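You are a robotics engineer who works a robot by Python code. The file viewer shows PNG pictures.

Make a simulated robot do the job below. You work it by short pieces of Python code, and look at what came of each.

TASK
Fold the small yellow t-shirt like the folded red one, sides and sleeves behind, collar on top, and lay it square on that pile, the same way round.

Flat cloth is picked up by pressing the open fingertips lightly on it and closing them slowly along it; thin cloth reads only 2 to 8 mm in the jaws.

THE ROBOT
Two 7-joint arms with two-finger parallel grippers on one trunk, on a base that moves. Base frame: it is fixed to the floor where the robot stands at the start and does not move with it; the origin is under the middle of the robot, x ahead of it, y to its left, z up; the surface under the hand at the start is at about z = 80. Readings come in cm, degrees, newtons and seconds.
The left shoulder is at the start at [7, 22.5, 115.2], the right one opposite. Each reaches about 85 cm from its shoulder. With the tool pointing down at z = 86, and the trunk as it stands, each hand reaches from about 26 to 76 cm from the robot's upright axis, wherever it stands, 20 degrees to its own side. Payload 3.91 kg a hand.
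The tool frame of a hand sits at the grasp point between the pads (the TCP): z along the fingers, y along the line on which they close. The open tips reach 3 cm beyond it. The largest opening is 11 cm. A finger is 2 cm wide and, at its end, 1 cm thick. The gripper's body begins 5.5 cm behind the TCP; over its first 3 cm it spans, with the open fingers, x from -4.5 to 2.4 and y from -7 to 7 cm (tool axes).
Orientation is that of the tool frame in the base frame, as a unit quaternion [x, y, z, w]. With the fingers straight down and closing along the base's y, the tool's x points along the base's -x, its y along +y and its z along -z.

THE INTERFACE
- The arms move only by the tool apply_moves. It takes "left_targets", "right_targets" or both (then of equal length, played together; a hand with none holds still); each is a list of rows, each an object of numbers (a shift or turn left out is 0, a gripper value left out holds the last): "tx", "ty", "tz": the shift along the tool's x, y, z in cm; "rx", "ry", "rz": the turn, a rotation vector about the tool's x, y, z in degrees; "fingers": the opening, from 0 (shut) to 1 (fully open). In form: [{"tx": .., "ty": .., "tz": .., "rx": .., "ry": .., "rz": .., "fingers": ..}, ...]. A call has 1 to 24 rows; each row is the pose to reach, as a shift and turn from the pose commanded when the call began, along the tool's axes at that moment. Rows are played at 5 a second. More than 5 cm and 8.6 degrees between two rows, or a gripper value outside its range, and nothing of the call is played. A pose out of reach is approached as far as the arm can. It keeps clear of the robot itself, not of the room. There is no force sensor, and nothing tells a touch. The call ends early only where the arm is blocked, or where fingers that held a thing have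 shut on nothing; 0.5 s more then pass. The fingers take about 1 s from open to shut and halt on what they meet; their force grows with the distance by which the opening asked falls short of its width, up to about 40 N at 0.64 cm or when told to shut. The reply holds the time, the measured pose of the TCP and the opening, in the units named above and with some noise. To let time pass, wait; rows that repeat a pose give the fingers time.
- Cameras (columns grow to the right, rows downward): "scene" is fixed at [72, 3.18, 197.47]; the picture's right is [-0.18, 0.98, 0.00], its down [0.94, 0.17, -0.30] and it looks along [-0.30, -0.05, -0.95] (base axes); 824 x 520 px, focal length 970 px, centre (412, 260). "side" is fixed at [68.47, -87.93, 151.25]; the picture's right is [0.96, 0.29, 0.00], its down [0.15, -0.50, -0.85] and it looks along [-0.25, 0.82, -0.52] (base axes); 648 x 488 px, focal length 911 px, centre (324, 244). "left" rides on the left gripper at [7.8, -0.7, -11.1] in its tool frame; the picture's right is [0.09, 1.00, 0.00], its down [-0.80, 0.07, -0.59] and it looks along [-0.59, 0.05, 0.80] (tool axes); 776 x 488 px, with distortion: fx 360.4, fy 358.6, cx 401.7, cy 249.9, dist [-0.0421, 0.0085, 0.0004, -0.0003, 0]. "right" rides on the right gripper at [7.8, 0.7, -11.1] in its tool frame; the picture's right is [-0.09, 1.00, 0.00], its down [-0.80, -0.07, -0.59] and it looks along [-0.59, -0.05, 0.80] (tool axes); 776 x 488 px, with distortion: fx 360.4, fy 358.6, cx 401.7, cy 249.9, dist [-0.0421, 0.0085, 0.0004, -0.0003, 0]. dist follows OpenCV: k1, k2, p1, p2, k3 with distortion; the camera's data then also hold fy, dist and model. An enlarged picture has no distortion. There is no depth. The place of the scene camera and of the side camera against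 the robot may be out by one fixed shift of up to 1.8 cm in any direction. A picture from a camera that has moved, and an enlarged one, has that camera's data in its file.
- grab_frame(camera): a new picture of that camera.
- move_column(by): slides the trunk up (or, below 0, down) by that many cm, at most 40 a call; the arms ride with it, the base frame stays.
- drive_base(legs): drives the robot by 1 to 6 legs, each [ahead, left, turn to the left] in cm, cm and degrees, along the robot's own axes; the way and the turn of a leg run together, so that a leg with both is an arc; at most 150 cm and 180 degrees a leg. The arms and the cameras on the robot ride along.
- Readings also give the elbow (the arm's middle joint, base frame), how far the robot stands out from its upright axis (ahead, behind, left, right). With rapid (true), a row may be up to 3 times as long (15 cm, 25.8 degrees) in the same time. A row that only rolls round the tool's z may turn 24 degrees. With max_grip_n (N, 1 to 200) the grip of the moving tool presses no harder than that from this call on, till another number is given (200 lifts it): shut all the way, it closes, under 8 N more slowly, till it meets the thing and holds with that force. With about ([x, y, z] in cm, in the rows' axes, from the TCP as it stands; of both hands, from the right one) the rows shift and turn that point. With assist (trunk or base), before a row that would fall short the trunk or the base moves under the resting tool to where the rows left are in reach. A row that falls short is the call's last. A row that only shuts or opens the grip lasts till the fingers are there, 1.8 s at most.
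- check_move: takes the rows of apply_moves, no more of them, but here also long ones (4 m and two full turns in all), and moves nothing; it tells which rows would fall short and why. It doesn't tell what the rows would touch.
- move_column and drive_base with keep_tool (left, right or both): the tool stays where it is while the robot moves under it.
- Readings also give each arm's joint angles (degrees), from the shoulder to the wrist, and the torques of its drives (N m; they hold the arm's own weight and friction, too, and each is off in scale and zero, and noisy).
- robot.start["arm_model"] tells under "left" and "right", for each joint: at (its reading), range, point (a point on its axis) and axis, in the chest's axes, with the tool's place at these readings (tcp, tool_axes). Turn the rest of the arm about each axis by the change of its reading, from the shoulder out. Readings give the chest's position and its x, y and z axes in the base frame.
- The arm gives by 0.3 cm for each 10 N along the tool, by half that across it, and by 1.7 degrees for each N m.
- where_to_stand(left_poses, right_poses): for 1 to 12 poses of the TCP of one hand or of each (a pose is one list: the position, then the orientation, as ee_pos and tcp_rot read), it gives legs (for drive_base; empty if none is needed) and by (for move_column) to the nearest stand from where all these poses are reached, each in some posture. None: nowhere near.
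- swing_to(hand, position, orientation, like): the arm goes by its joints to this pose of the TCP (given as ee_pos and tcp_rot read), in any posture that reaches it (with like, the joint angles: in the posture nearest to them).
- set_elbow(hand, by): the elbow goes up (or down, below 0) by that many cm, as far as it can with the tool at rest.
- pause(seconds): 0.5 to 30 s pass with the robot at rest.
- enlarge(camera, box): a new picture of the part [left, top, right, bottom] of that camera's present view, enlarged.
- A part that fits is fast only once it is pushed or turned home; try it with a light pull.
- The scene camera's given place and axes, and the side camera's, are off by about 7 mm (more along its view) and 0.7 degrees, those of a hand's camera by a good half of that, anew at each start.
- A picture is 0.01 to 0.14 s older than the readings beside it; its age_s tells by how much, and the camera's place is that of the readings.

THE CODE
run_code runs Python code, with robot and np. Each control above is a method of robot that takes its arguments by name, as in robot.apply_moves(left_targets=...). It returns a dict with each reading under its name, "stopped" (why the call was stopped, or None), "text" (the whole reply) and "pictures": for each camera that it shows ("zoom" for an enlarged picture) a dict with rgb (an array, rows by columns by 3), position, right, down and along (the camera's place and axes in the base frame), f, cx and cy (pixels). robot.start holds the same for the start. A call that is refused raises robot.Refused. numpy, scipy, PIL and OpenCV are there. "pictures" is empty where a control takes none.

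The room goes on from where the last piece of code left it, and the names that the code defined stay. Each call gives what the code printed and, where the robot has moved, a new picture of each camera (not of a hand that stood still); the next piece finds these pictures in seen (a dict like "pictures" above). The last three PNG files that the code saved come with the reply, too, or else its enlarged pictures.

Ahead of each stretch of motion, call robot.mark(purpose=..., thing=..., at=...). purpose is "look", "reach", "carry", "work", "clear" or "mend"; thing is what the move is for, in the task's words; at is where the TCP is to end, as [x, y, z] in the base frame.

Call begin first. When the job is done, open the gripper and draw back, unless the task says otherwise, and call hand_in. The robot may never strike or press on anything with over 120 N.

Request:
begin()

```text
The code runs in /workdir/runs/start0.
time_s: 0.0
left_ee_pos: [52.33, 20.03, 108.27]
left_tcp_rot: [0.001, 1.0, 0.0, -0.001]
left_width: 10.98
left_joint angles: [142.2, 25.0, -134.6, 88.7, -75.1, 46.1, 140.9]
left_joint torques: [15.03, -1.05, 4.52, -4.66, -0.17, 0.08, 0.04]
left_elbow: [25.1, 33.9, 136.3]
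right_ee_pos: [46.68, -24.07, 112.34]
right_tcp_rot: [0.0, 1.0, 0.0, 0.0]
right_width: 10.98
right_joint angles: [-26.5, 146.2, 44.2, 98.6, -82.6, 47.5, 136.7]
right_joint torques: [10.79, 2.27, 5.54, -5.75, -0.11, 0.03, 0.03]
right_elbow: [19.8, -38.0, 137.5]
trunk travel left (down, up): [-64.7, 29.3]
robot x, y, heading: [0.22, -0.0, 0.1]
stands out: [58.0, 26.0, 42.0, 46.0]
chest position: [0.47, -0.03, 115.15]
chest axes: [[1.0, 0.0, -0.004], [0.0, 1.0, 0.0002], [0.004, -0.0002, 1.0]]
at 0 s; pictures: scene, right, left, side
```

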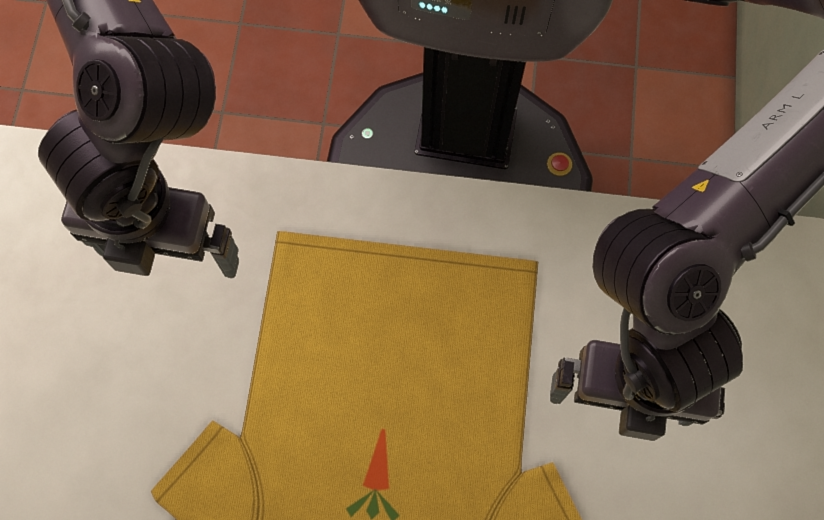

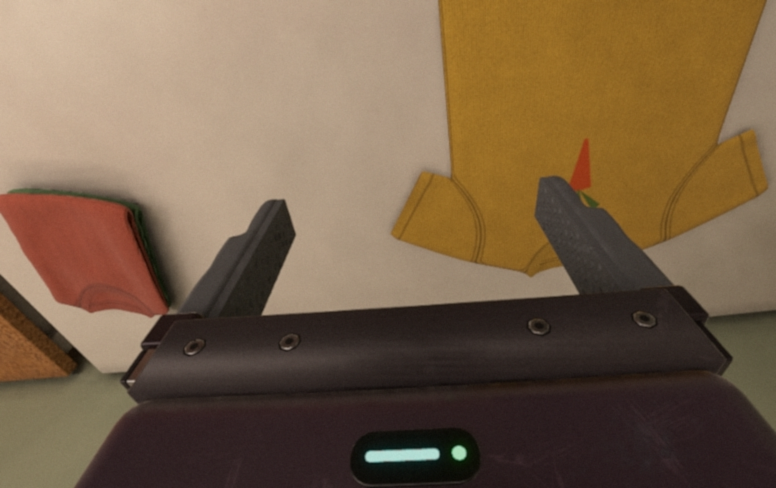

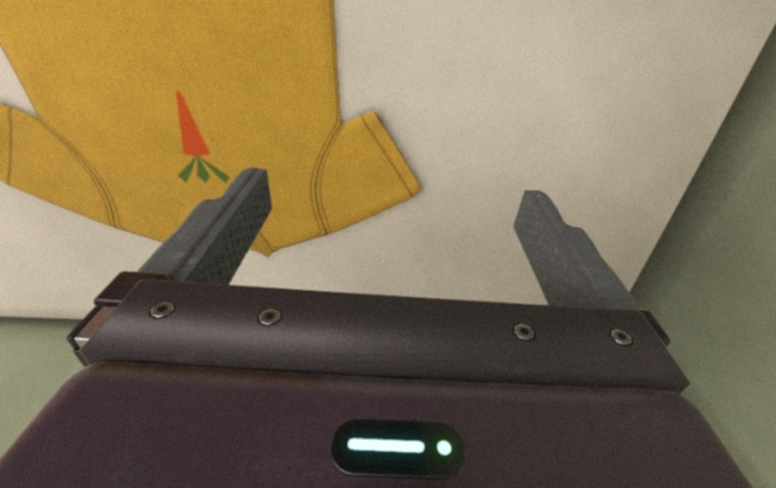

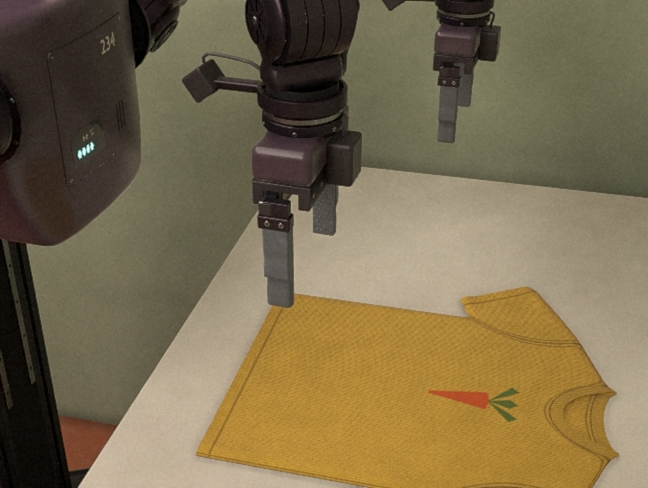

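```python
import numpy as np, cv2, json
from PIL import Image
print(robot.start.keys())
for k,v in robot.start['pictures'].items():
    print(k,{a:(b if a!='rgb' else b.shape) for a,b in v.items()})
print(robot.start['arm_model'])
print(robot.start['text'])
r=robot.enlarge(camera='right',box=[0,150,210,350])
print({a:(b if a!='rgb' else b.shape) for a,b in r['pictures']['zoom'].items()})
z_pile=r['pictures']['zoom']
```

```text
dict_keys(['stopped', 'text', 'time_s', 'left_ee_pos', 'left_tcp_rot', 'left_width', 'left_joint angles', 'left_joint torques', 'left_elbow', 'right_ee_pos', 'right_tcp_rot', 'right_width', 'right_joint angles', 'right_joint torques', 'right_elbow', 'trunk travel left (down, up)', 'robot x, y, heading', 'stands out', 'chest position', 'chest axes', 'pictures', 'arm_model'])
scene {'position': array([ 72.  ,   3.18, 197.47]), 'right': array([-0.1792,  0.9838,  0.    ]), 'down': array([ 0.938 ,  0.1709, -0.3015]), 'along': array([-0.2966, -0.054 , -0.9535]), 'f': 970.3, 'cx': 412.0, 'cy': 260.0, 'age_s': 0.106, 'rgb': (520, 824, 3)}
right {'position': array([ 38.85, -23.52, 123.41]), 'right': array([ 8.740e-02,  9.962e-01, -1.000e-04]), 'down': array([ 0.8015, -0.0702,  0.5939]), 'along': array([ 0.5916, -0.052 , -0.8045]), 'f': 360.4, 'cx': 401.7, 'cy': 249.9, 'fy': 358.6, 'dist': array([-0.0421,  0.0085,  0.0004, -0.0003,  0.    ]), 'model': 'radial', 'age_s': 0.11, 'rgb': (488, 776, 3)}
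left {'position': array([ 44.63,  19.39, 119.41]), 'right': array([-8.710e-02,  9.962e-01, -5.000e-04]), 'down': array([0.8027, 0.0705, 0.5923]), 'along': array([ 0.5901,  0.0513, -0.8058]), 'f': 360.4, 'cx': 401.7, 'cy': 249.9, 'fy': 358.6, 'dist': array([-0.0421,  0.0085,  0.0004, -0.0003,  0.    ]), 'model': 'radial', 'age_s': 0.12, 'rgb': (488, 776, 3)}
side {'position': array([ 68.47, -87.93, 151.25]), 'right': array([0.9567, 0.291 , 0.    ]), 'down': array([ 0.1511, -0.4967, -0.8547]), 'along': array([-0.2487,  0.8177, -0.5191]), 'f': 910.6, 'cx': 324.0, 'cy': 244.0, 'age_s': 0.084, 'rgb': (488, 648, 3)}
{'left': {'at': [142.22, 25.0, -134.64, 88.66, -75.13, 46.06, 140.92], 'range': [[-66.0, 170.0], [-23.0, 147.0], [-147.0, 147.0], [2.0, 144.0], [-84.0, 84.0], [-115.0, 115.0], [-172.0, 172.0]], 'point': [[6.53, 15.53, 0.04], [6.53, 22.53, 0.04], [11.51, 26.33, 6.51], [24.59, 33.92, 21.21], [47.12, 16.7, 17.73], [51.35, 20.1, 12.55], [51.38, 20.09, 7.05]], 'axis': [[0.0, -1.0, 0.0002], [-0.7928, 0.0001, 0.6095], [-0.5524, -0.4228, -0.7184], [0.383, 0.6367, -0.6692], [-0.5349, -0.4377, -0.7226], [-0.6295, 0.777, -0.0046], [-0.0059, 0.0012, 1.0]], 'slides': [False, False, False, False, False, False, False], 'tcp': [51.46, 20.07, -6.45], 'tool_axes': [[-1.0, 0.0012, -0.0059], [0.0012, 1.0, -0.0012], [0.0059, -0.0012, -1.0]]}, 'right': {'at': [-26.51, 146.23, 44.19, 98.62, -82.55, 47.51, 136.68], 'range': [[-66.0, 170.0], [-23.0, 147.0], [-147.0, 147.0], [2.0, 144.0], [-84.0, 84.0], [-115.0, 115.0], [-172.0, 172.0]], 'point': [[6.53, -15.47, 0.05], [6.53, -22.47, 0.05], [9.85, -27.48, 6.76], [19.2, -37.99, 22.48], [41.55, -20.21, 21.62], [45.62, -24.01, 16.59], [45.66, -24.01, 11.09]], 'axis': [[0.0, -1.0, 0.0002], [-0.8967, 0.0001, 0.4427], [0.368, -0.5557, 0.7455], [-0.4486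, 0.5962, 0.6658], [0.4858, -0.4626, 0.7416], [0.6857, 0.7279, 0.0049], [0.0079, -0.0007, -1.0]], 'slides': [False, False, False, False, False, False, False], 'tcp': [45.77, -24.02, -2.41], 'tool_axes': [[-1.0, -0.0005, -0.0079], [-0.0005, 1.0, -0.0007], [0.0079, -0.0007, -1.0]]}}
time_s: 0.0
left_ee_pos: [52.33, 20.03, 108.27]
left_tcp_rot: [0.001, 1.0, 0.0, -0.001]
left_width: 10.98
left_joint angles: [142.2, 25.0, -134.6, 88.7, -75.1, 46.1, 140.9]
left_joint torques: [15.03, -1.05, 4.52, -4.66, -0.17, 0.08, 0.04]
left_elbow: [25.1, 33.9, 136.3]
right_ee_pos: [46.68, -24.07, 112.34]
right_tcp_rot: [0.0, 1.0, 0.0, 0.0]
right_width: 10.98
right_joint angles: [-26.5, 146.2, 44.2, 98.6, -82.6, 47.5, 136.7]
right_joint torques: [10.79, 2.27, 5.54, -5.75, -0.11, 0.03, 0.03]
right_elbow: [19.8, -38.0, 137.5]
trunk travel left (down, up): [-64.7, 29.3]
robot x, y, heading: [0.22, -0.0, 0.1]
stands out: [58.0, 26.0, 42.0, 46.0]
chest position: [0.47, -0.03, 115.15]
chest axes: [[1.0, 0.0, -0.004], [0.0, 1.0, 0.0002], [0.004, -0.0002, 1.0]]
{'position': array([ 38.85, -23.52, 123.41]), 'right': array([ 8.740e-02,  9.962e-01, -1.000e-04]), 'down': array([ 0.8015, -0.0702,  0.5939]), 'along': array([ 0.5916, -0.052 , -0.8045]), 'f': 837.0, 'cx': 987.0, 'cy': 244.0, 'age_s': 0.11, 'rgb': (487, 776, 3)}
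at 0 s; pictures: 002_zoom.png
```

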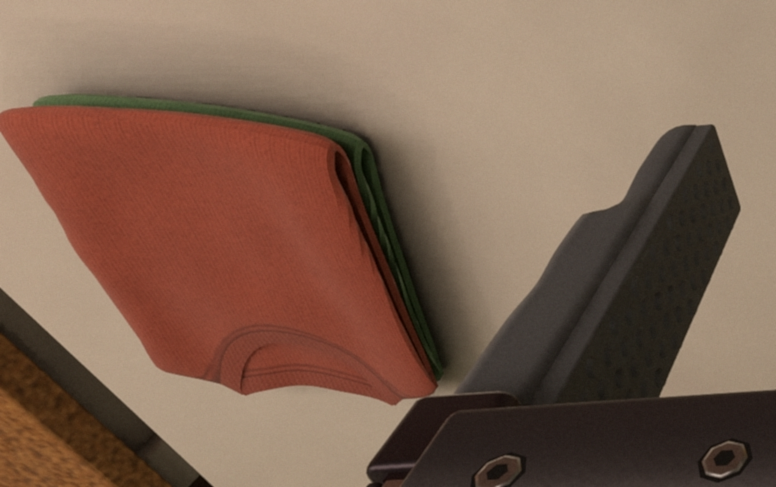

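```python
def ray(cam,u,v):
    f=cam['f']; fy=cam.get('fy',f)
    if 'dist' in cam and cam['dist'] is not None:
        K=np.array([[f,0,cam['cx']],[0,fy,cam['cy']],[0,0,1.]])
        p=cv2.undistortPoints(np.array([[[u,v]]],float),K,np.array(cam['dist'],float))[0,0]
    else:
        p=np.array([(u-cam['cx'])/f,(v-cam['cy'])/fy])
    d=np.array(cam['along'])+p[0]*np.array(cam['right'])+p[1]*np.array(cam['down'])
    return np.array(cam['position'],float),d/np.linalg.norm(d)
def onz(cam,u,v,z=80.):
    o,d=ray(cam,u,v); return o+d*(z-o[2])/d[2]
def proj(cam,P):
    P=np.atleast_2d(np.array(P,float))-np.array(cam['position'])
    x=P@np.array(cam['right']);y=P@np.array(cam['down']);z=P@np.array(cam['along'])
    x=x/z;y=y/z
    f=cam['f']; fy=cam.get('fy',f)
    if 'dist' in cam and cam['dist'] is not None:
        k1,k2,p1,p2,k3=cam['dist']; r2=x*x+y*y
        rad=1+k1*r2+k2*r2*r2+k3*r2**3
        x,y=x*rad+2*p1*x*y+p2*(r2+2*x*x), y*rad+p1*(r2+2*y*y)+2*p2*x*y
    return np.stack([f*x+cam['cx'],fy*y+cam['cy']],1), z
def tri(obs):
    A=np.zeros((3,3));b=np.zeros(3)
    for cam,u,v in obs:
        o,d=ray(cam,u,v);M=np.eye(3)-np.outer(d,d);A+=M;b+=M@o
    P=np.linalg.solve(A,b)
    return P,[float(np.linalg.norm(np.cross(P-ray(c,u,v)[0],ray(c,u,v)[1]))) for c,u,v in obs]
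def ortho(cam,z=80.,xr=(20,100),yr=(-90,50),s=8,grid=True):
    # picture: up=+x, left=+y
    xs=np.arange(xr[1],xr[0],-1/s); ys=np.arange(yr[1],yr[0],-1/s)
    X,Y=np.meshgrid(xs,ys,indexing='ij')
    P=np.stack([X.ravel(),Y.ravel(),np.full(X.size,z)],1)
    uv,d=proj(cam,P)
    uv[d<=0]=-10
    Q=P-np.array(cam['position']); 
    bad=np.hypot(Q@np.array(cam['right']),Q@np.array(cam['down']))/np.maximum(d,1e-6)>1.7
    uv[bad]=-10
    im=cv2.remap(np.ascontiguousarray(cam['rgb']),uv[:,0].reshape(X.shape).astype(np.float32),uv[:,1].reshape(X.shape).astype(np.float32),cv2.INTER_CUBIC)
    if grid:
        ov=im.copy()
        for x in range(int(np.ceil(xr[0]/5)*5),int(xr[1])+1,5):
            r=int(round((xr[1]-x)*s)); cv2.line(ov,(0,r),(im.shape[1],r),(0,255,255) if x%10==0 else (200,200,255),1)
        for y in range(int(np.ceil(yr[0]/5)*5),int(yr[1])+1,5):
            c=int(round((yr[1]-y)*s)); cv2.line(ov,(c,0),(c,im.shape[0]),(0,255,255) if y%10==0 else (200,200,255),1)
        im=cv2.addWeighted(ov,0.35,im,0.65,0)
        for x in range(int(np.ceil(xr[0]/10)*10),int(xr[1])+1,10):
            r=int(round((xr[1]-x)*s)); cv2.putText(im,str(x),(2,r-2),0,0.45,(0,0,255),1)
        for y in range(int(np.ceil(yr[0]/10)*10),int(yr[1])+1,10):
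            c=int(round((yr[1]-y)*s)); cv2.putText(im,str(y),(c+2,12),0,0.45,(0,0,255),1)
    return im
def save(im,n): Image.fromarray(im).save(n)
S0=robot.start['pictures']
save(ortho(S0['right']),'o_right.png')
save(np.hstack([ortho(S0['left'],yr=(-40,50),s=7),ortho(S0['side'],yr=(-40,50),s=7)]),'o_left.png')
save(ortho(S0['scene'],yr=(-40,50)),'o_scene.png')
```

```text
at 0 s; pictures: o_right.png, o_left.png, o_scene.png
```

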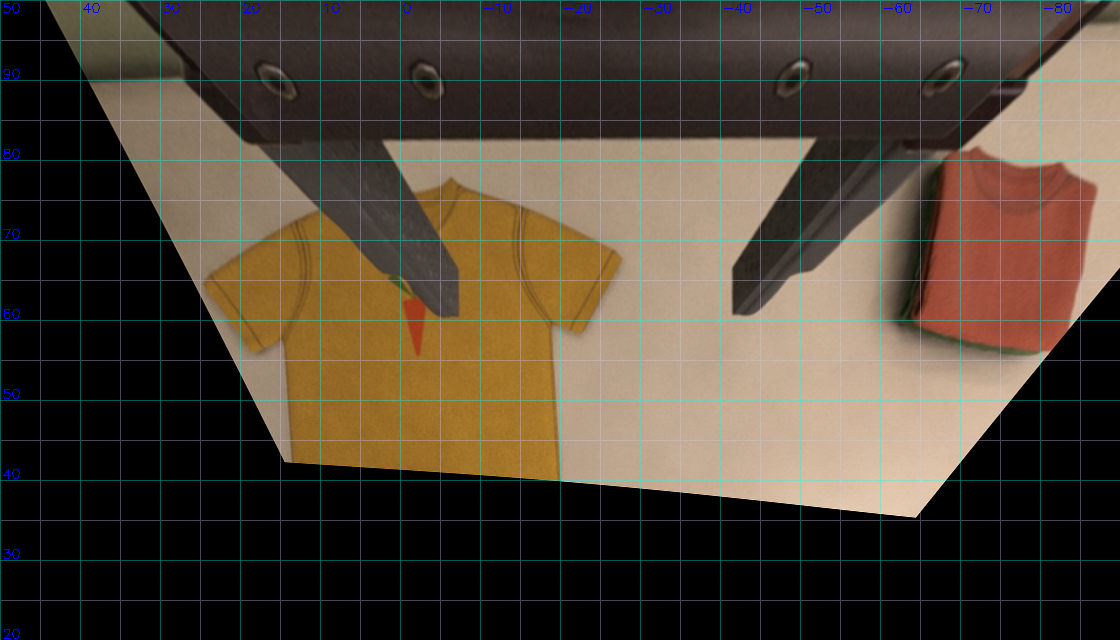

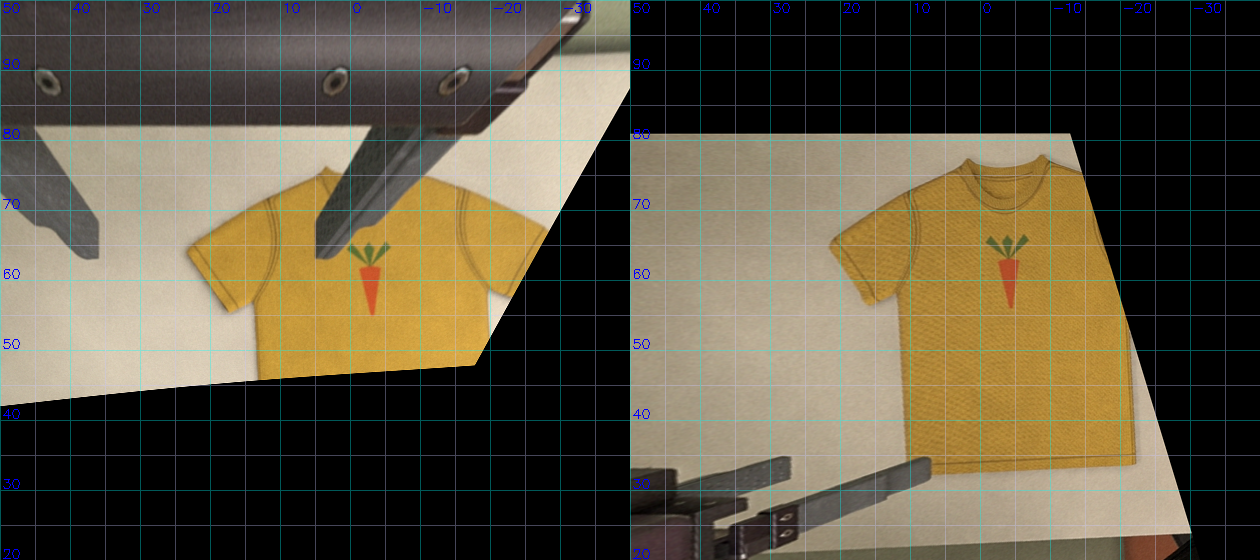

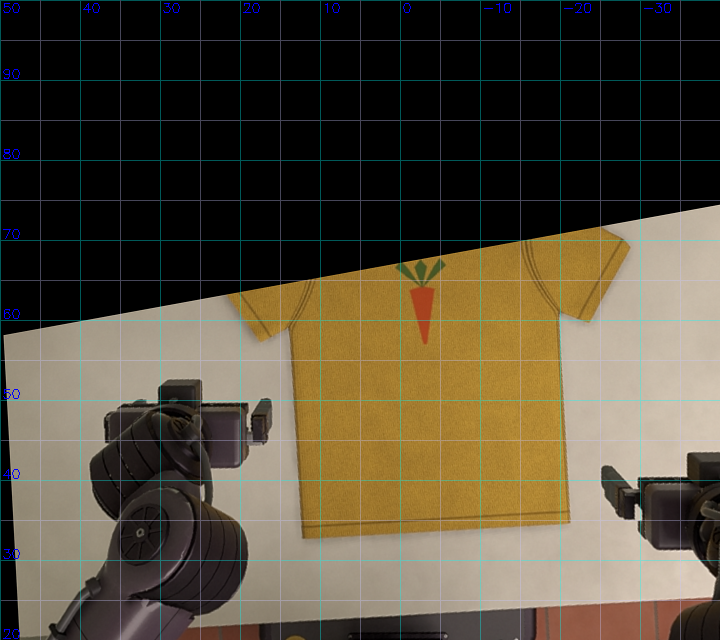

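```python
Z={}
Z['s1']=robot.enlarge(camera='side',box=[440,270,648,488])['pictures']['zoom']
Z['s2']=robot.enlarge(camera='side',box=[170,370,330,488])['pictures']['zoom']
Z['c1']=robot.enlarge(camera='scene',box=[300,0,640,280])['pictures']['zoom']
```

```text
at 0 s; pictures: 003_zoom.png, 004_zoom.png, 005_zoom.png
```

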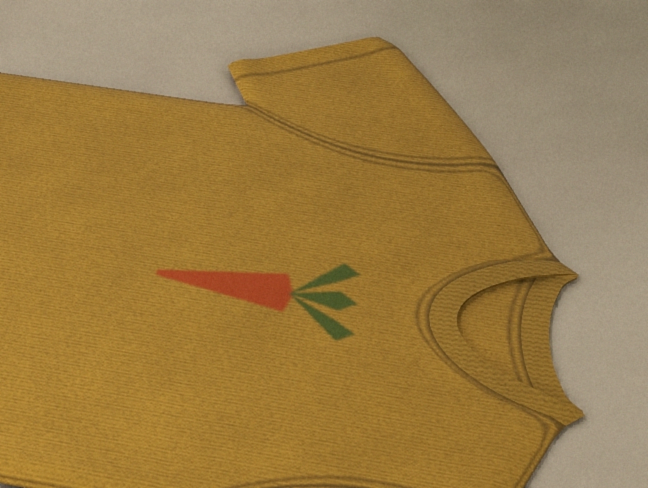

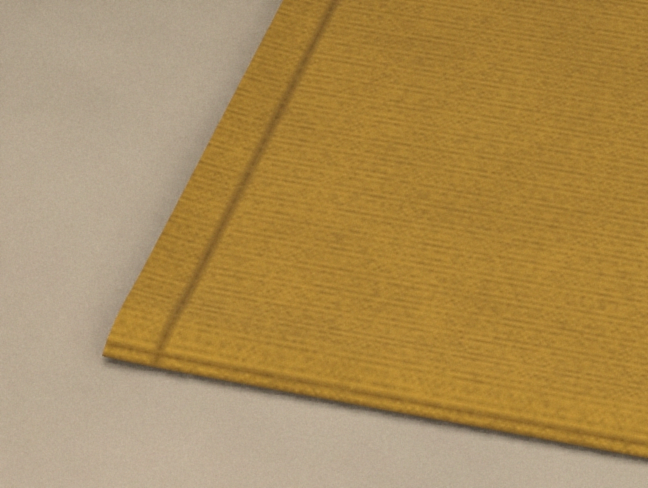

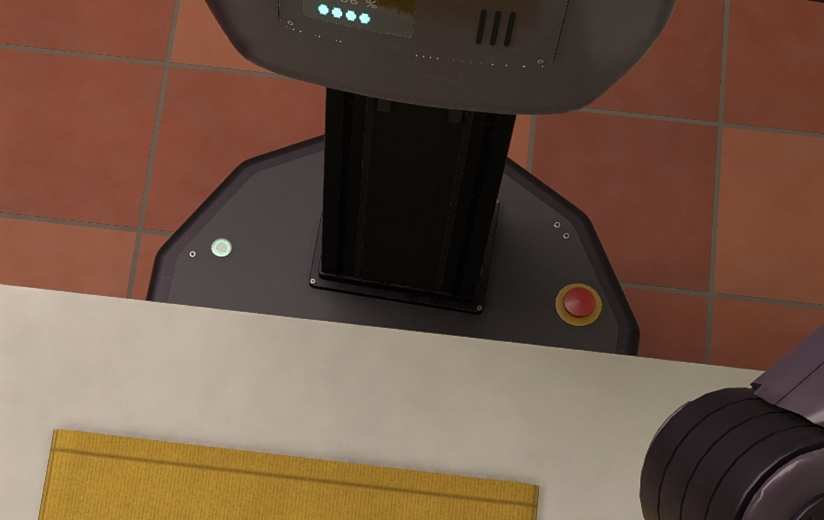

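```python
def crop(cam,box,s=4):
    l,t,r,b=box
    im=cv2.resize(cam['rgb'][t:b,l:r],None,fx=s,fy=s,interpolation=cv2.INTER_CUBIC)
    return im
Z['r1']=robot.enlarge(camera='right',box=[380,100,776,300])['pictures']['zoom']
Z['l1']=robot.enlarge(camera='left',box=[0,60,440,280])['pictures']['zoom']
Z['s3']=robot.enlarge(camera='side',box=[0,100,330,488])['pictures']['zoom']
```

```text
at 0 s; pictures: 006_zoom.png, 007_zoom.png, 008_zoom.png
```

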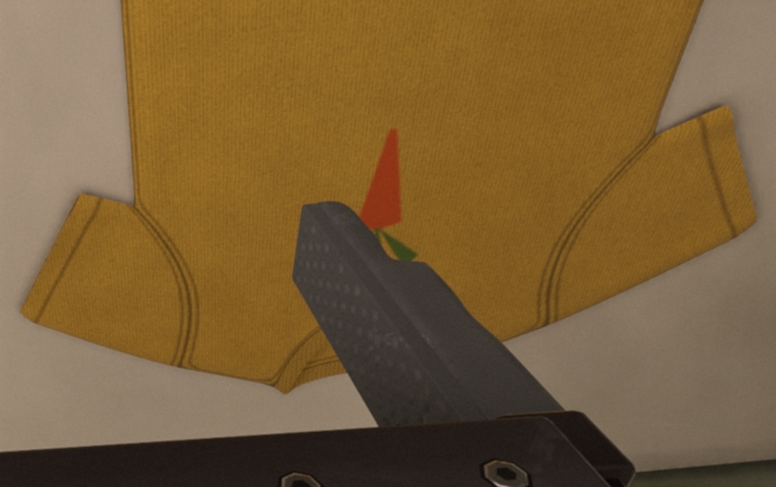

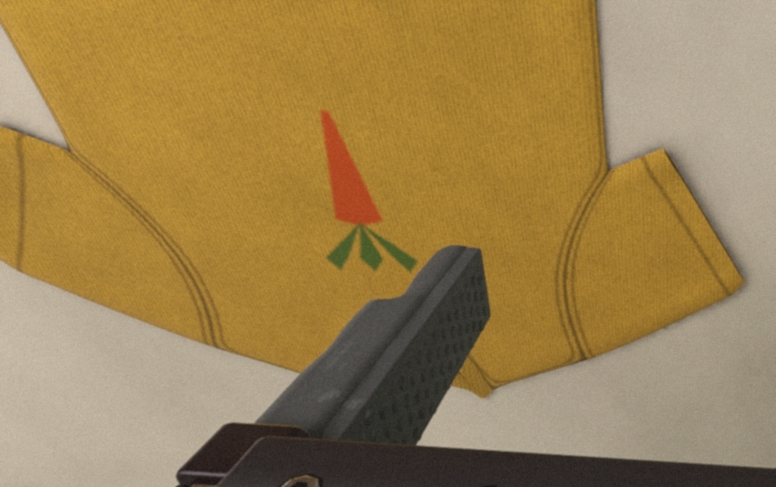

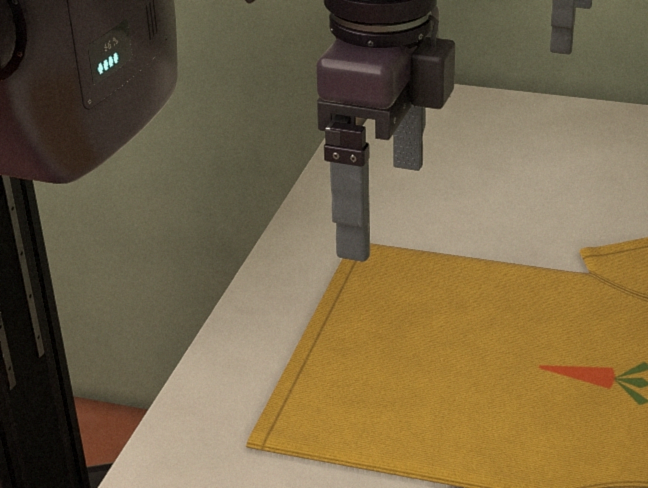

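```python
np.set_printoptions(precision=2,suppress=True,linewidth=160)
feat={'carrot tip':[(Z['r1'],394,128),(Z['l1'],324,110),(Z['s1'],157,272),(S0['scene'],383,429)],
'carrot top':[(Z['r1'],378,229),(Z['l1'],360,224),(Z['s1'],292,293),(S0['scene'],375.5,490)],
'L armpit':[(Z['r1'],655,135),(Z['l1'],609,171),(Z['s1'],245,105),(S0['scene'],522,470)],
'L cuff low':[(Z['r1'],729,105),(Z['l1'],665,150),(Z['s1'],231,63),(S0['scene'],553,463)],
'L seam top':[(Z['r1'],545,326),(Z['l1'],582,360),(Z['s1'],498,167)],
'R seam top':[(Z['r1'],183,367),(Z['l1'],214,346)],
'R armpit':[(Z['r1'],135,205),(Z['l1'],70,150),(S0['scene'],242,435)],
}
for k,o in feat.items():
    P,e=tri(o[:2]); print(k,P,np.array(e),' on80.6:',[onz(*x,80.6)[:2] for x in o])
print('Rcollar',onz(Z['r1'],285,393,80.6),'Lcollar',onz(Z['l1'],486,398,80.6))
print('hem',onz(S0['scene'],278,232,80.5),onz(S0['scene'],538,262,80.5))
# fingertips
from scipy.spatial.transform import Rotation as Rot
for h in ['left','right']:
    p=np.array(robot.start[h+'_ee_pos']);R=Rot.from_quat(robot.start[h+'_tcp_rot']).as_matrix()
    for sy in(-1,1):
        T=p+R@np.array([0,sy*6.0,3]); print(h,sy,T,proj(S0['side'],T)[0],proj(S0['scene'],T)[0],proj(S0[h],p+R@np.array([1,sy*5.5,3]))[0])
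# column & chest
for nm,(u,v) in {'col':(68,440),'chestfront':(140,170),'chestbottom':(60,243)}.items():
    o,d=ray(S0['side'],u,v)
    print(nm,[o+d*(y-o[1])/d[1] for y in (-12,0,8)])
print('table edge',onz(S0['scene'],0,125),onz(S0['scene'],400,170),onz(S0['scene'],740,208))
```

```text
carrot tip [54.94 -2.62 81.  ] [0.26 0.26]  on80.6: [array([55.37, -2.41]), array([54.78, -2.77]), array([56.19, -5.12]), array([57.15, -3.05])]
carrot top [61.92 -2.25 81.1 ] [0.31 0.31]  on80.6: [array([62.55, -1.95]), array([61.8 , -2.42]), array([63.24, -4.72]), array([64.3 , -2.58])]
L armpit [56.98 14.06 80.89] [0.18 0.18]  on80.6: [array([57.3 , 14.35]), array([56.89, 14.05]), array([58.21, 11.15]), array([58.93, 14.02])]
L cuff low [55.32 17.51 81.18] [0.17 0.17]  on80.6: [array([55.72, 18.1 ]), array([55.3, 17.5]), array([56.69, 15.23]), array([57.47, 17.52])]
L seam top [71.27 11.91 81.29] [0.26 0.26]  on80.6: [array([72.14, 12.6 ]), array([71.43, 11.82]), array([72.84,  9.37])]
R seam top [ 72.46 -15.29  81.51] [0.44 0.44]  on80.6: [array([ 73.77, -15.08]), array([ 72.58, -15.83])]
R armpit [ 58.73 -18.89  80.92] [0.33 0.33]  on80.6: [array([ 59.25, -18.87]), array([ 58.5 , -19.03]), array([ 60.86, -19.49])]
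Rcollar [77.29 -6.53 80.6 ] Lcollar [75.8  4.  80.6]
hem [ 34.99 -20.94  80.5 ] [33.02 12.26 80.5 ]
left -1 [ 52.31  14.03 105.27] [[440.32 131.17]] [[559.91 376.49]] [[273.27 170.83]]
left 1 [ 52.34  26.03 105.27] [[457.33  95.51]] [[684.74 399.06]] [[528.35 191.73]]
right -1 [ 46.68 -30.07 109.34] [[274.99 290.32]] [[119.11 230.25]] [[277.59 194.03]]
right 1 [ 46.68 -18.07 109.34] [[318.41 220.54]] [[240.65 251.51]] [[532.62 173.83]]
col [array([  9.9 , -12.  ,  66.38]), array([ 0.65,  0.  , 52.96]), array([-5.52,  8.  , 44.02])]
chestfront [array([ 25.31, -12.  , 108.53]), array([ 18.49,   0.  , 101.78]), array([13.94,  8.  , 97.28])]
chestbottom [array([ 14.02, -12.  ,  97.64]), array([ 5.42,  0.  , 89.17]), array([-0.32,  8.  , 83.52])]
table edge [ 26.77 -60.68  80.  ] [23.59 -7.23 80.  ] [20.94 36.94 80.  ]
at 0 s; pictures: none, as the robot has not moved
```

```python
Z['cR']=robot.enlarge(camera='scene',box=[170,195,310,295])['pictures']['zoom']
Z['cL']=robot.enlarge(camera='scene',box=[490,330,630,430])['pictures']['zoom']
Z['sF']=robot.enlarge(camera='side',box=[230,70,510,320])['pictures']['zoom']
```

```text
at 0 s; pictures: 009_zoom.png, 010_zoom.png, 011_zoom.png
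```

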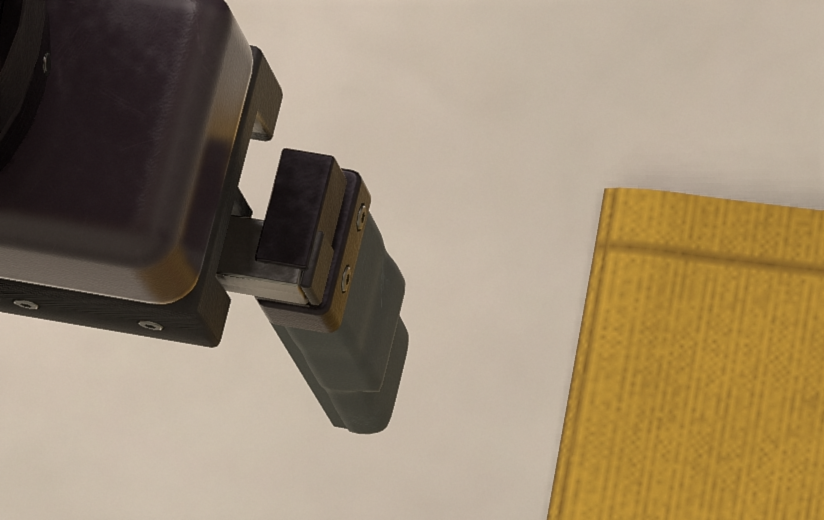

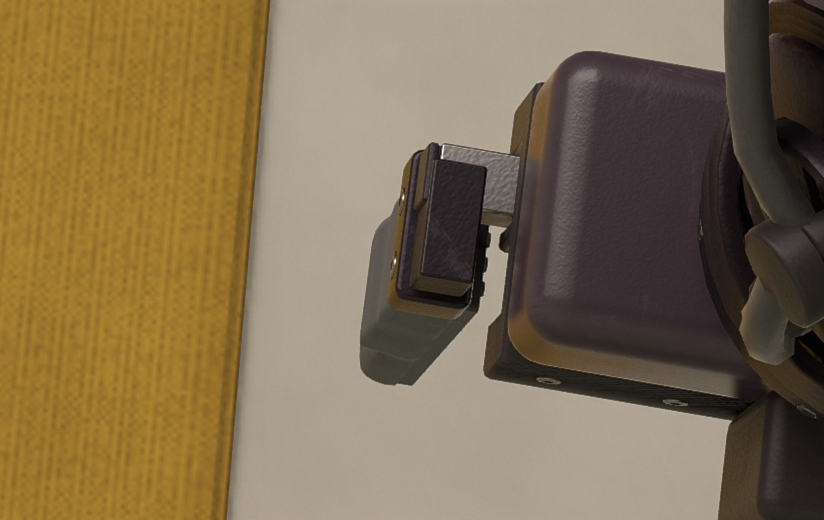

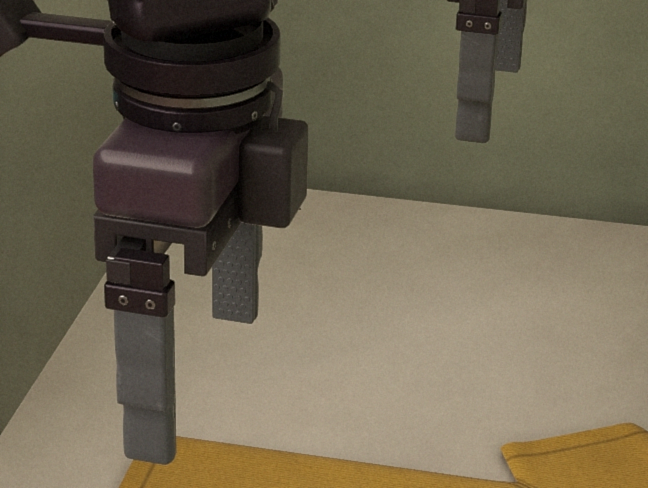

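```python
from scipy.optimize import least_squares
def adj(cam,d):
    # d: shift (3) and rotation vector (3, deg), both in camera axes
    M=np.stack([cam['right'],cam['down'],cam['along']],1).astype(float)
    M2=M@Rot.from_rotvec(np.radians(d[3:])).as_matrix()
    c=dict(cam); c['position']=np.array(cam['position'])+M@d[:3]; c['right'],c['down'],c['along']=M2.T
    return c
pL=np.array(robot.start['left_ee_pos']);pR=np.array(robot.start['right_ee_pos'])
RL=Rot.from_quat(robot.start['left_tcp_rot']).as_matrix();RR=Rot.from_quat(robot.start['right_tcp_rot']).as_matrix()
tl=lambda *a:pL+RL@np.array(a); tr=lambda *a:pR+RR@np.array(a)
known=[('scene',Z['cR'],334,426,tr(-1,5.49,3)),('scene',Z['cL'],412,384,tl(-1,-5.49,3)),
('side',Z['sF'],213,318,tr(1,5.49,3)),('side',Z['sF'],252,323,tr(-1,5.49,3)),('side',Z['sF'],146,461,tr(0,-6.4,3)),('side',Z['sF'],472,141,tl(0,-6.4,3)),('side',Z['sF'],517,72,tl(-1,5.49,3)),
('right',S0['right'],285,199,tr(1,-5.49,3)),('right',S0['right'],296,235,tr(-1,-5.49,3)),('right',Z['r1'],302,206,tr(1,5.49,3)),('right',Z['r1'],293,276,tr(-1,5.49,3)),
('left',Z['l1'],481,249,tl(1,-5.49,3)),('left',Z['l1'],490,315,tl(-1,-5.49,3)),('left',S0['left'],525,191,tl(1,5.49,3)),('left',S0['left'],514,227,tl(-1,5.49,3))]
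nm={id(Z['r1']):'right',id(Z['l1']):'left',id(Z['s1']):'side',id(Z['s2']):'side',id(S0['scene']):'scene',id(Z['c1']):'scene',id(Z['cR']):'scene',id(S0['side']):'side'}
feat['hemR']=[(Z['cR'],605,188),(Z['s2'],105,353)]
feat['hemL']=[(Z['c1'],539,486)]
feat['collarR']=[(Z['r1'],285,393),(Z['s1'],584,414)]
feat['collarL']=[(Z['l1'],486,398),(Z['s1'],579,275)]
feat['Rtip']=[(Z['r1'],21,311),(S0['scene'],151,492)]
feat['Ltip']=[(Z['r1'],757,222),(Z['l1'],745,281),(Z['s1'],379,38)]
feat['R cuff low']=[(Z['r1'],80,195),(S0['scene'],214,421)]
keys=list(feat); cams=['scene','side','left','right']
def res(x):
    D={c:x[6*i:6*i+6] for i,c in enumerate(cams)}; zc=x[24]; r=[]
    for c,cam,u,v,P in known:
        r+=list((proj(adj(cam,D[c]),P)[0][0]-[u,v])/cam['f']/(0.002 if c in('scene','side') else 0.004))
    for i,k in enumerate(keys):
        P=[x[25+2*i],x[26+2*i],zc]
        for cam,u,v in feat[k]:
            c=nm[id(cam)]
            r+=list((proj(adj(cam,D[c]),P)[0][0]-[u,v])/cam['f']/(0.0015 if c in('scene','side') else 0.002))
    for c in cams:
        r+=list(D[c][:3]/(1.2 if c in('scene','side') else 0.25))+list(D[c][3:]/(0.5 if c in('scene','side') else 0.3))
    return np.array(r)
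x0=np.r_[np.zeros(24),80.7,np.concatenate([onz(*feat[k][0],80.7)[:2] for k in keys])]
sol=least_squares(res,x0); x=sol.x
CAL={c:x[6*i:6*i+6] for i,c in enumerate(cams)}
print(CAL,'cloth z',x[24],'rms',np.sqrt(np.mean(sol.fun**2)),np.abs(sol.fun).max())
LM={k:x[25+2*i:27+2*i] for i,k in enumerate(keys)}
for k in keys: print(k,LM[k])
C=lambda name,cam: adj(cam,CAL[name])
zp=C('right',z_pile)
for z in (83,84,85):
    print(z,[onz(zp,u,v,z)[:2] for u,v in [(0,115),(335,143),(437,388),(160,370),(243,393),(394,404)]])
print('green base',[onz(zp,u,v,80.5)[:2] for u,v in [(372,150),(443,375)]])
```

```text
{'scene': array([ 0.18, -1.03,  1.07,  0.25,  0.24,  0.2 ]), 'side': array([-0.68, -0.64,  1.09,  0.28,  0.09, -0.25]), 'left': array([ 0.16, -0.01,  0.18, -0.26,  0.16, -0.24]), 'right': array([-0.22, -0.05,  0.03,  0.39, -0.32,  0.12])} cloth z 80.16538699133655 rms 0.6115014263048365 1.8433491105233561
carrot tip [55.22 -2.73]
carrot top [62.35 -2.35]
L armpit [57.25 14.17]
L cuff low [55.64 17.77]
L seam top [72.  12.1]
R seam top [ 73.34 -15.77]
R armpit [ 59.07 -19.18]
hemR [ 32.96 -20.66]
hemL [31.18 12.66]
collarR [77.17 -7.01]
collarL [76.6   4.09]
Rtip [ 67.08 -28.08]
Ltip [64.17 23.76]
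R cuff low [ 57.94 -22.97]
83 [array([ 54.71, -78.75]), array([ 57.98, -61.67]), array([ 76.79, -65.18]), array([ 73.48, -82.99]), array([ 76.07, -78.75]), array([ 78.04, -68.92])]
84 [array([ 54.31, -77.39]), array([ 57.51, -60.73]), array([ 75.85, -64.15]), array([ 72.62, -81.52]), array([ 75.15, -77.39]), array([ 77.06, -67.8 ])]
85 [array([ 53.92, -76.02]), array([ 57.03, -59.79]), array([ 74.91, -63.13]), array([ 71.77, -80.05]), array([ 74.22, -76.03]), array([ 76.09, -66.68])]
green base [array([ 59.81, -62.1 ]), array([ 77.92, -66.69])]
at 0 s; pictures: none, as the robot has not moved
```

```python
AM=robot.start['arm_model']
def fk(h,q,pts=False):
    m=AM[h]; R=np.eye(3); t=np.zeros(3); P=[]
    for i in range(7):
        p=np.array(m['point'][i]); P.append(R@p+t)
        Ri=Rot.from_rotvec(np.array(m['axis'][i])/np.linalg.norm(m['axis'][i])*np.radians(q[i]-m['at'][i])).as_matrix()
        t=t+R@(p-Ri@p); R=R@Ri
    tcp=R@np.array(m['tcp'])+t; Rt=R@np.array(m['tool_axes']).T
    return (tcp,Rt,np.array(P)) if pts else (tcp,Rt)
R0=np.diag([-1.,1,-1])
def ori(yaw=0,lean=(0,0)):
    # yaw about base z; lean: fingers tip toward base (+x,+y) by degrees
    return Rot.from_rotvec(np.radians([lean[1],-lean[0],0])).as_matrix()@Rot.from_euler('z',yaw,degrees=True).as_matrix()@R0
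ST=dict(robot.start); CMD={}
def sync(r=None,hands=('left','right')):
    r=r or ST
    for h in hands: CMD[h]=[np.array(r[h+'_ee_pos'],float),Rot.from_quat(r[h+'_tcp_rot']).as_matrix(),CMD[h][2] if h in CMD else 11.0]
sync()
def rows(h,path):
    p0,Rc,_=CMD[h]; out=[]
    for p,R,w in path:
        t=Rc.T@(np.array(p)-p0); rv=np.degrees(Rot.from_matrix(Rc.T@R).as_rotvec())
        out.append(dict(tx=float(t[0]),ty=float(t[1]),tz=float(t[2]),rx=float(rv[0]),ry=float(rv[1]),rz=float(rv[2]),fingers=float(np.clip(w/11.0,0,1))))
    return out
def chk(L=None,R=None):
    kw={}
    if L is not None: kw['left_targets']=rows('left',L)
    if R is not None: kw['right_targets']=rows('right',R)
    r=robot.check_move(**kw); print(r['text']); return r
for lean in (0,30):
    L=[((34,11.2,83.3),ori(-87),4),((33,13,105),ori(-88,(0,-lean/2)),4),((30,15,125.5),ori(-90,(0,-lean)),4),((50,15,105),ori(-90,(0,-lean/2)),4),((70,15,84),ori(-90),4)]
    R=[((35.6,-18.9,83.3),ori(93),4),((33.5,-17,105),ori(92,(0,lean/2)),4),((30,-15,125.5),ori(90,(0,lean)),4),((50,-15,105),ori(90,(0,lean/2)),4),((70,-15,84),ori(90),4)]
    r=chk(L,R)
print(r.keys())
print([onz(C('scene',S0['scene']),480,52,z) for z in (90,95,100)])
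```

```text
left hand would fall short: row 3, 4, 5 (row 3: joint 1, 5 at its end (1 is at the shoulder); short by 7.1 cm and 0.0 degrees; another posture of the arm reaches the last pose; with assist the robot looks for a place from which the rows are in reach)
right hand would fall short: row 3, 4, 5 (row 3: joint 2, 5 at its end (1 is at the shoulder); short by 5.4 cm and 0.0 degrees; another posture of the arm reaches the last pose; with assist the robot looks for a place from which the rows are in reach)
left hand would fall short: row 5 (row 5: joint 3 at its end (1 is at the shoulder); short by 3.1 cm and 2.0 degrees; another posture of the arm reaches the last pose; with assist the robot looks for a place from which the rows are in reach)
right hand would fall short: row 5 (row 5: joint 1, 2 at its end (1 is at the shoulder); short by 21.7 cm and 12.0 degrees; another posture of the arm reaches the last pose; with assist the robot looks for a place from which the rows are in reach)
dict_keys(['stopped', 'text', 'left hand would fall short', 'right hand would fall short', 'pictures'])
[array([ 8.71,  1.02, 90.  ]), array([11.61,  1.12, 95.  ]), array([ 14.51,   1.22, 100.  ])]
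at 0 s; pictures: scene, side
```

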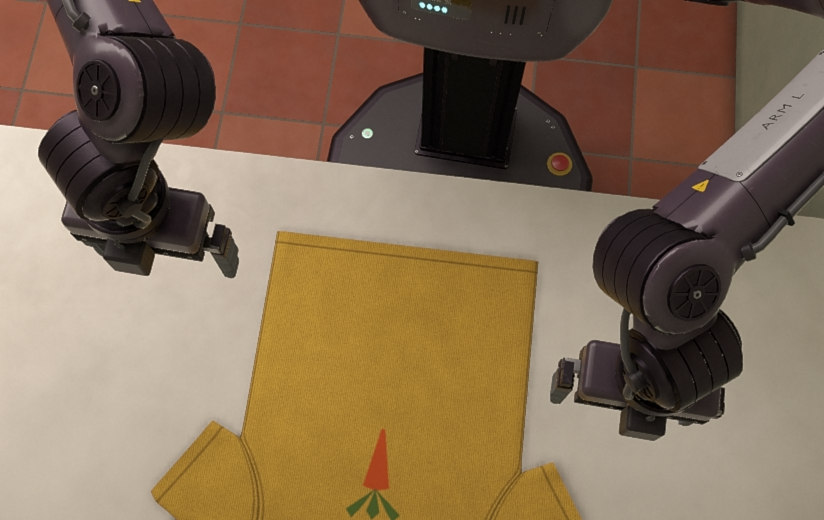

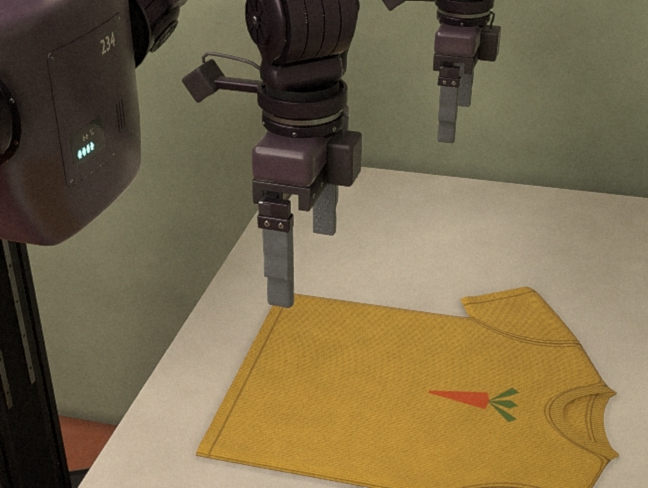

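```python
def rodr(a,th):
    K=np.array([[0,-a[2],a[1]],[a[2],0,-a[0]],[-a[1],a[0],0]]); return np.eye(3)+np.sin(th)*K+(1-np.cos(th))*K@K
MD={h:dict(p=np.array(AM[h]['point']),a=np.array([np.array(a)/np.linalg.norm(a) for a in AM[h]['axis']]),q0=np.array(AM[h]['at']),lo=np.array(AM[h]['range'])[:,0],hi=np.array(AM[h]['range'])[:,1],tcp=np.array(AM[h]['tcp']),T=Rot.from_matrix(np.array(AM[h]['tool_axes']).T).as_matrix()) for h in('left','right')}
def fkj(h,q):
    m=MD[h];R=np.eye(3);t=np.zeros(3);P=np.zeros((7,3));A=np.zeros((7,3))
    for i in range(7):
        p=m['p'][i];P[i]=R@p+t;A[i]=R@m['a'][i]
        Ri=rodr(m['a'][i],np.radians(q[i]-m['q0'][i]));t=t+R@(p-Ri@p);R=R@Ri
    tcp=R@m['tcp']+t
    J=np.vstack([np.cross(A,tcp-P).T,A.T*20])
    return tcp,R@m['T'],J,P
def ik(h,p,R,q,it=60,center=0.0):
    m=MD[h];q=np.array(q,float)
    for k in range(it):
        t,Rt,J,P=fkj(h,q)
        e=np.r_[p-t,20*cv2.Rodrigues(R@Rt.T)[0].ravel()]
        free=np.ones(7,bool)
        for _ in range(3):
            Jf=J*free; Ji=Jf.T@np.linalg.inv(Jf@Jf.T+1.0*np.eye(6))
            dq=np.degrees(Ji@e)
            if center and k<it-8:
                g=np.exp(-(q-m['lo'])/12)-np.exp(-(m['hi']-q)/12)
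                n=np.linalg.svd(J)[2][-1]; dq=dq+center*n*(n@g)*free
            hit=((q<=m['lo']+1e-6)&(dq<0))|((q>=m['hi']-1e-6)&(dq>0))
            if not (hit&free).any(): break
            free&=~hit
        s=min(1,15/max(1e-9,np.abs(dq).max())); q=np.clip(q+s*dq,m['lo'],m['hi'])
        if not center and np.linalg.norm(e)<0.02: break
    t,Rt,J,P=fkj(h,q); e=np.r_[p-t,20*cv2.Rodrigues(R@Rt.T)[0].ravel()]
    return q,np.linalg.norm(e),P
def tochest(p,R,base=(0.22,0,0),zc=115.15):
    Rb=Rot.from_euler('z',base[2],degrees=True).as_matrix()@Rot.from_euler('y',0.004).as_matrix()
    return Rb.T@(np.array(p,float)-[base[0]+0.25,base[1],zc]),Rb.T@R
rng=np.random.default_rng(0)
def allsol(h,p,R,base=(0.22,0,0),zc=115.15,n=25):
    pc,Rc=tochest(p,R,base,zc);m=MD[h];out=[]
    for i in range(n):
        q,e,P=ik(h,pc,Rc,rng.uniform(m['lo'],m['hi']),it=70,center=25)
        if e<0.2 and not any(np.abs(q-o[0]).max()<15 for o in out): out.append((q,min((q-m['lo']).min(),(m['hi']-q).min()),P[3]))
    return out
np.set_printoptions(precision=1)
for nm_,p,R,zc in [('grasp',(34,11.2,83.3),ori(-87),115),('grasp',(34,11.2,83.3),ori(-87),130),('top',(31,15,125.5),ori(-90),130),('top',(31,15,125.5),ori(-90),140),('top30',(31,15,125.5),ori(-90,(0,-30)),115),('top30',(31,15,125.5),ori(-90,(0,-30)),125),('mid',(50,15,105),ori(-90),115),('end',(70,15,84),ori(-90),115),('end',(70,15,84),ori(-90),125)]:
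    print(nm_,zc)
    for q,mg,el in allsol('left',p,R,zc=zc): print('   ',q,round(mg,1),el)
```

```text
grasp 115
    [ 109.6   31.  -122.5  127.1  -62.6    0.7   94.5] 16.9 [31.9 36.5  8. ]
grasp 130
    [  77.1   31.3 -117.2  108.1  -60.4  -20.6   77. ] 23.6 [32.2 36.6 -6.7]
    [-10.7  11.9 -33.2 111.1  34.6 -96.8 -86.6] 18.2 [  2.8  27.6 -29.4]
top 130
    [-12.2 140.5  56.1 133.  -66.9  55.5  87.1] 6.5 [12.6 40.4 23.5]
    [ 159.1   42.6 -114.4  132.2  -76.2   52.9   85.1] 7.8 [15.5 41.5 21.6]
top 140
    [ 144.9   44.2 -117.5  140.3  -69.    34.    93. ] 3.7 [20.3 42.2 18.2]
    [-30.4 137.7  57.5 140.6 -64.4  35.   93.8] 3.4 [19.2 41.5 19.7]
top30 115
    [  8.5 128.   42.  118.8 -52.   76.3  88.4] 19.0 [ 5.  45.4 19.6]
    [ 163.7   57.5 -106.4  115.2  -80.9   69.    75.7] 3.1 [12.  46.8 16.9]
top30 125
    [  2.6 116.8  40.6 133.2 -53.3  60.9  88.1] 10.8 [ 7.3 48.7 14.8]
    [147.9  69.7 -99.2 131.5 -74.   56.   82.8] 10.0 [13.3 50.  10.3]
mid 115
    [ 139.8   23.2 -130.8   95.8  -69.    42.7   64. ] 15.0 [25.6 33.  20.8]
end 115
    [ 61.8  -6.5  -3.9  31.7   5.7 -93.7 -88.2] 16.5 [ 33.8  19.  -12.2]
    [ 64.   -4.1  -1.1  28.  -21.7 -92.2 -64.2] 18.9 [ 34.3  20.3 -11.2]
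end 125
at 0 s; pictures: none, as the robot has not moved
```

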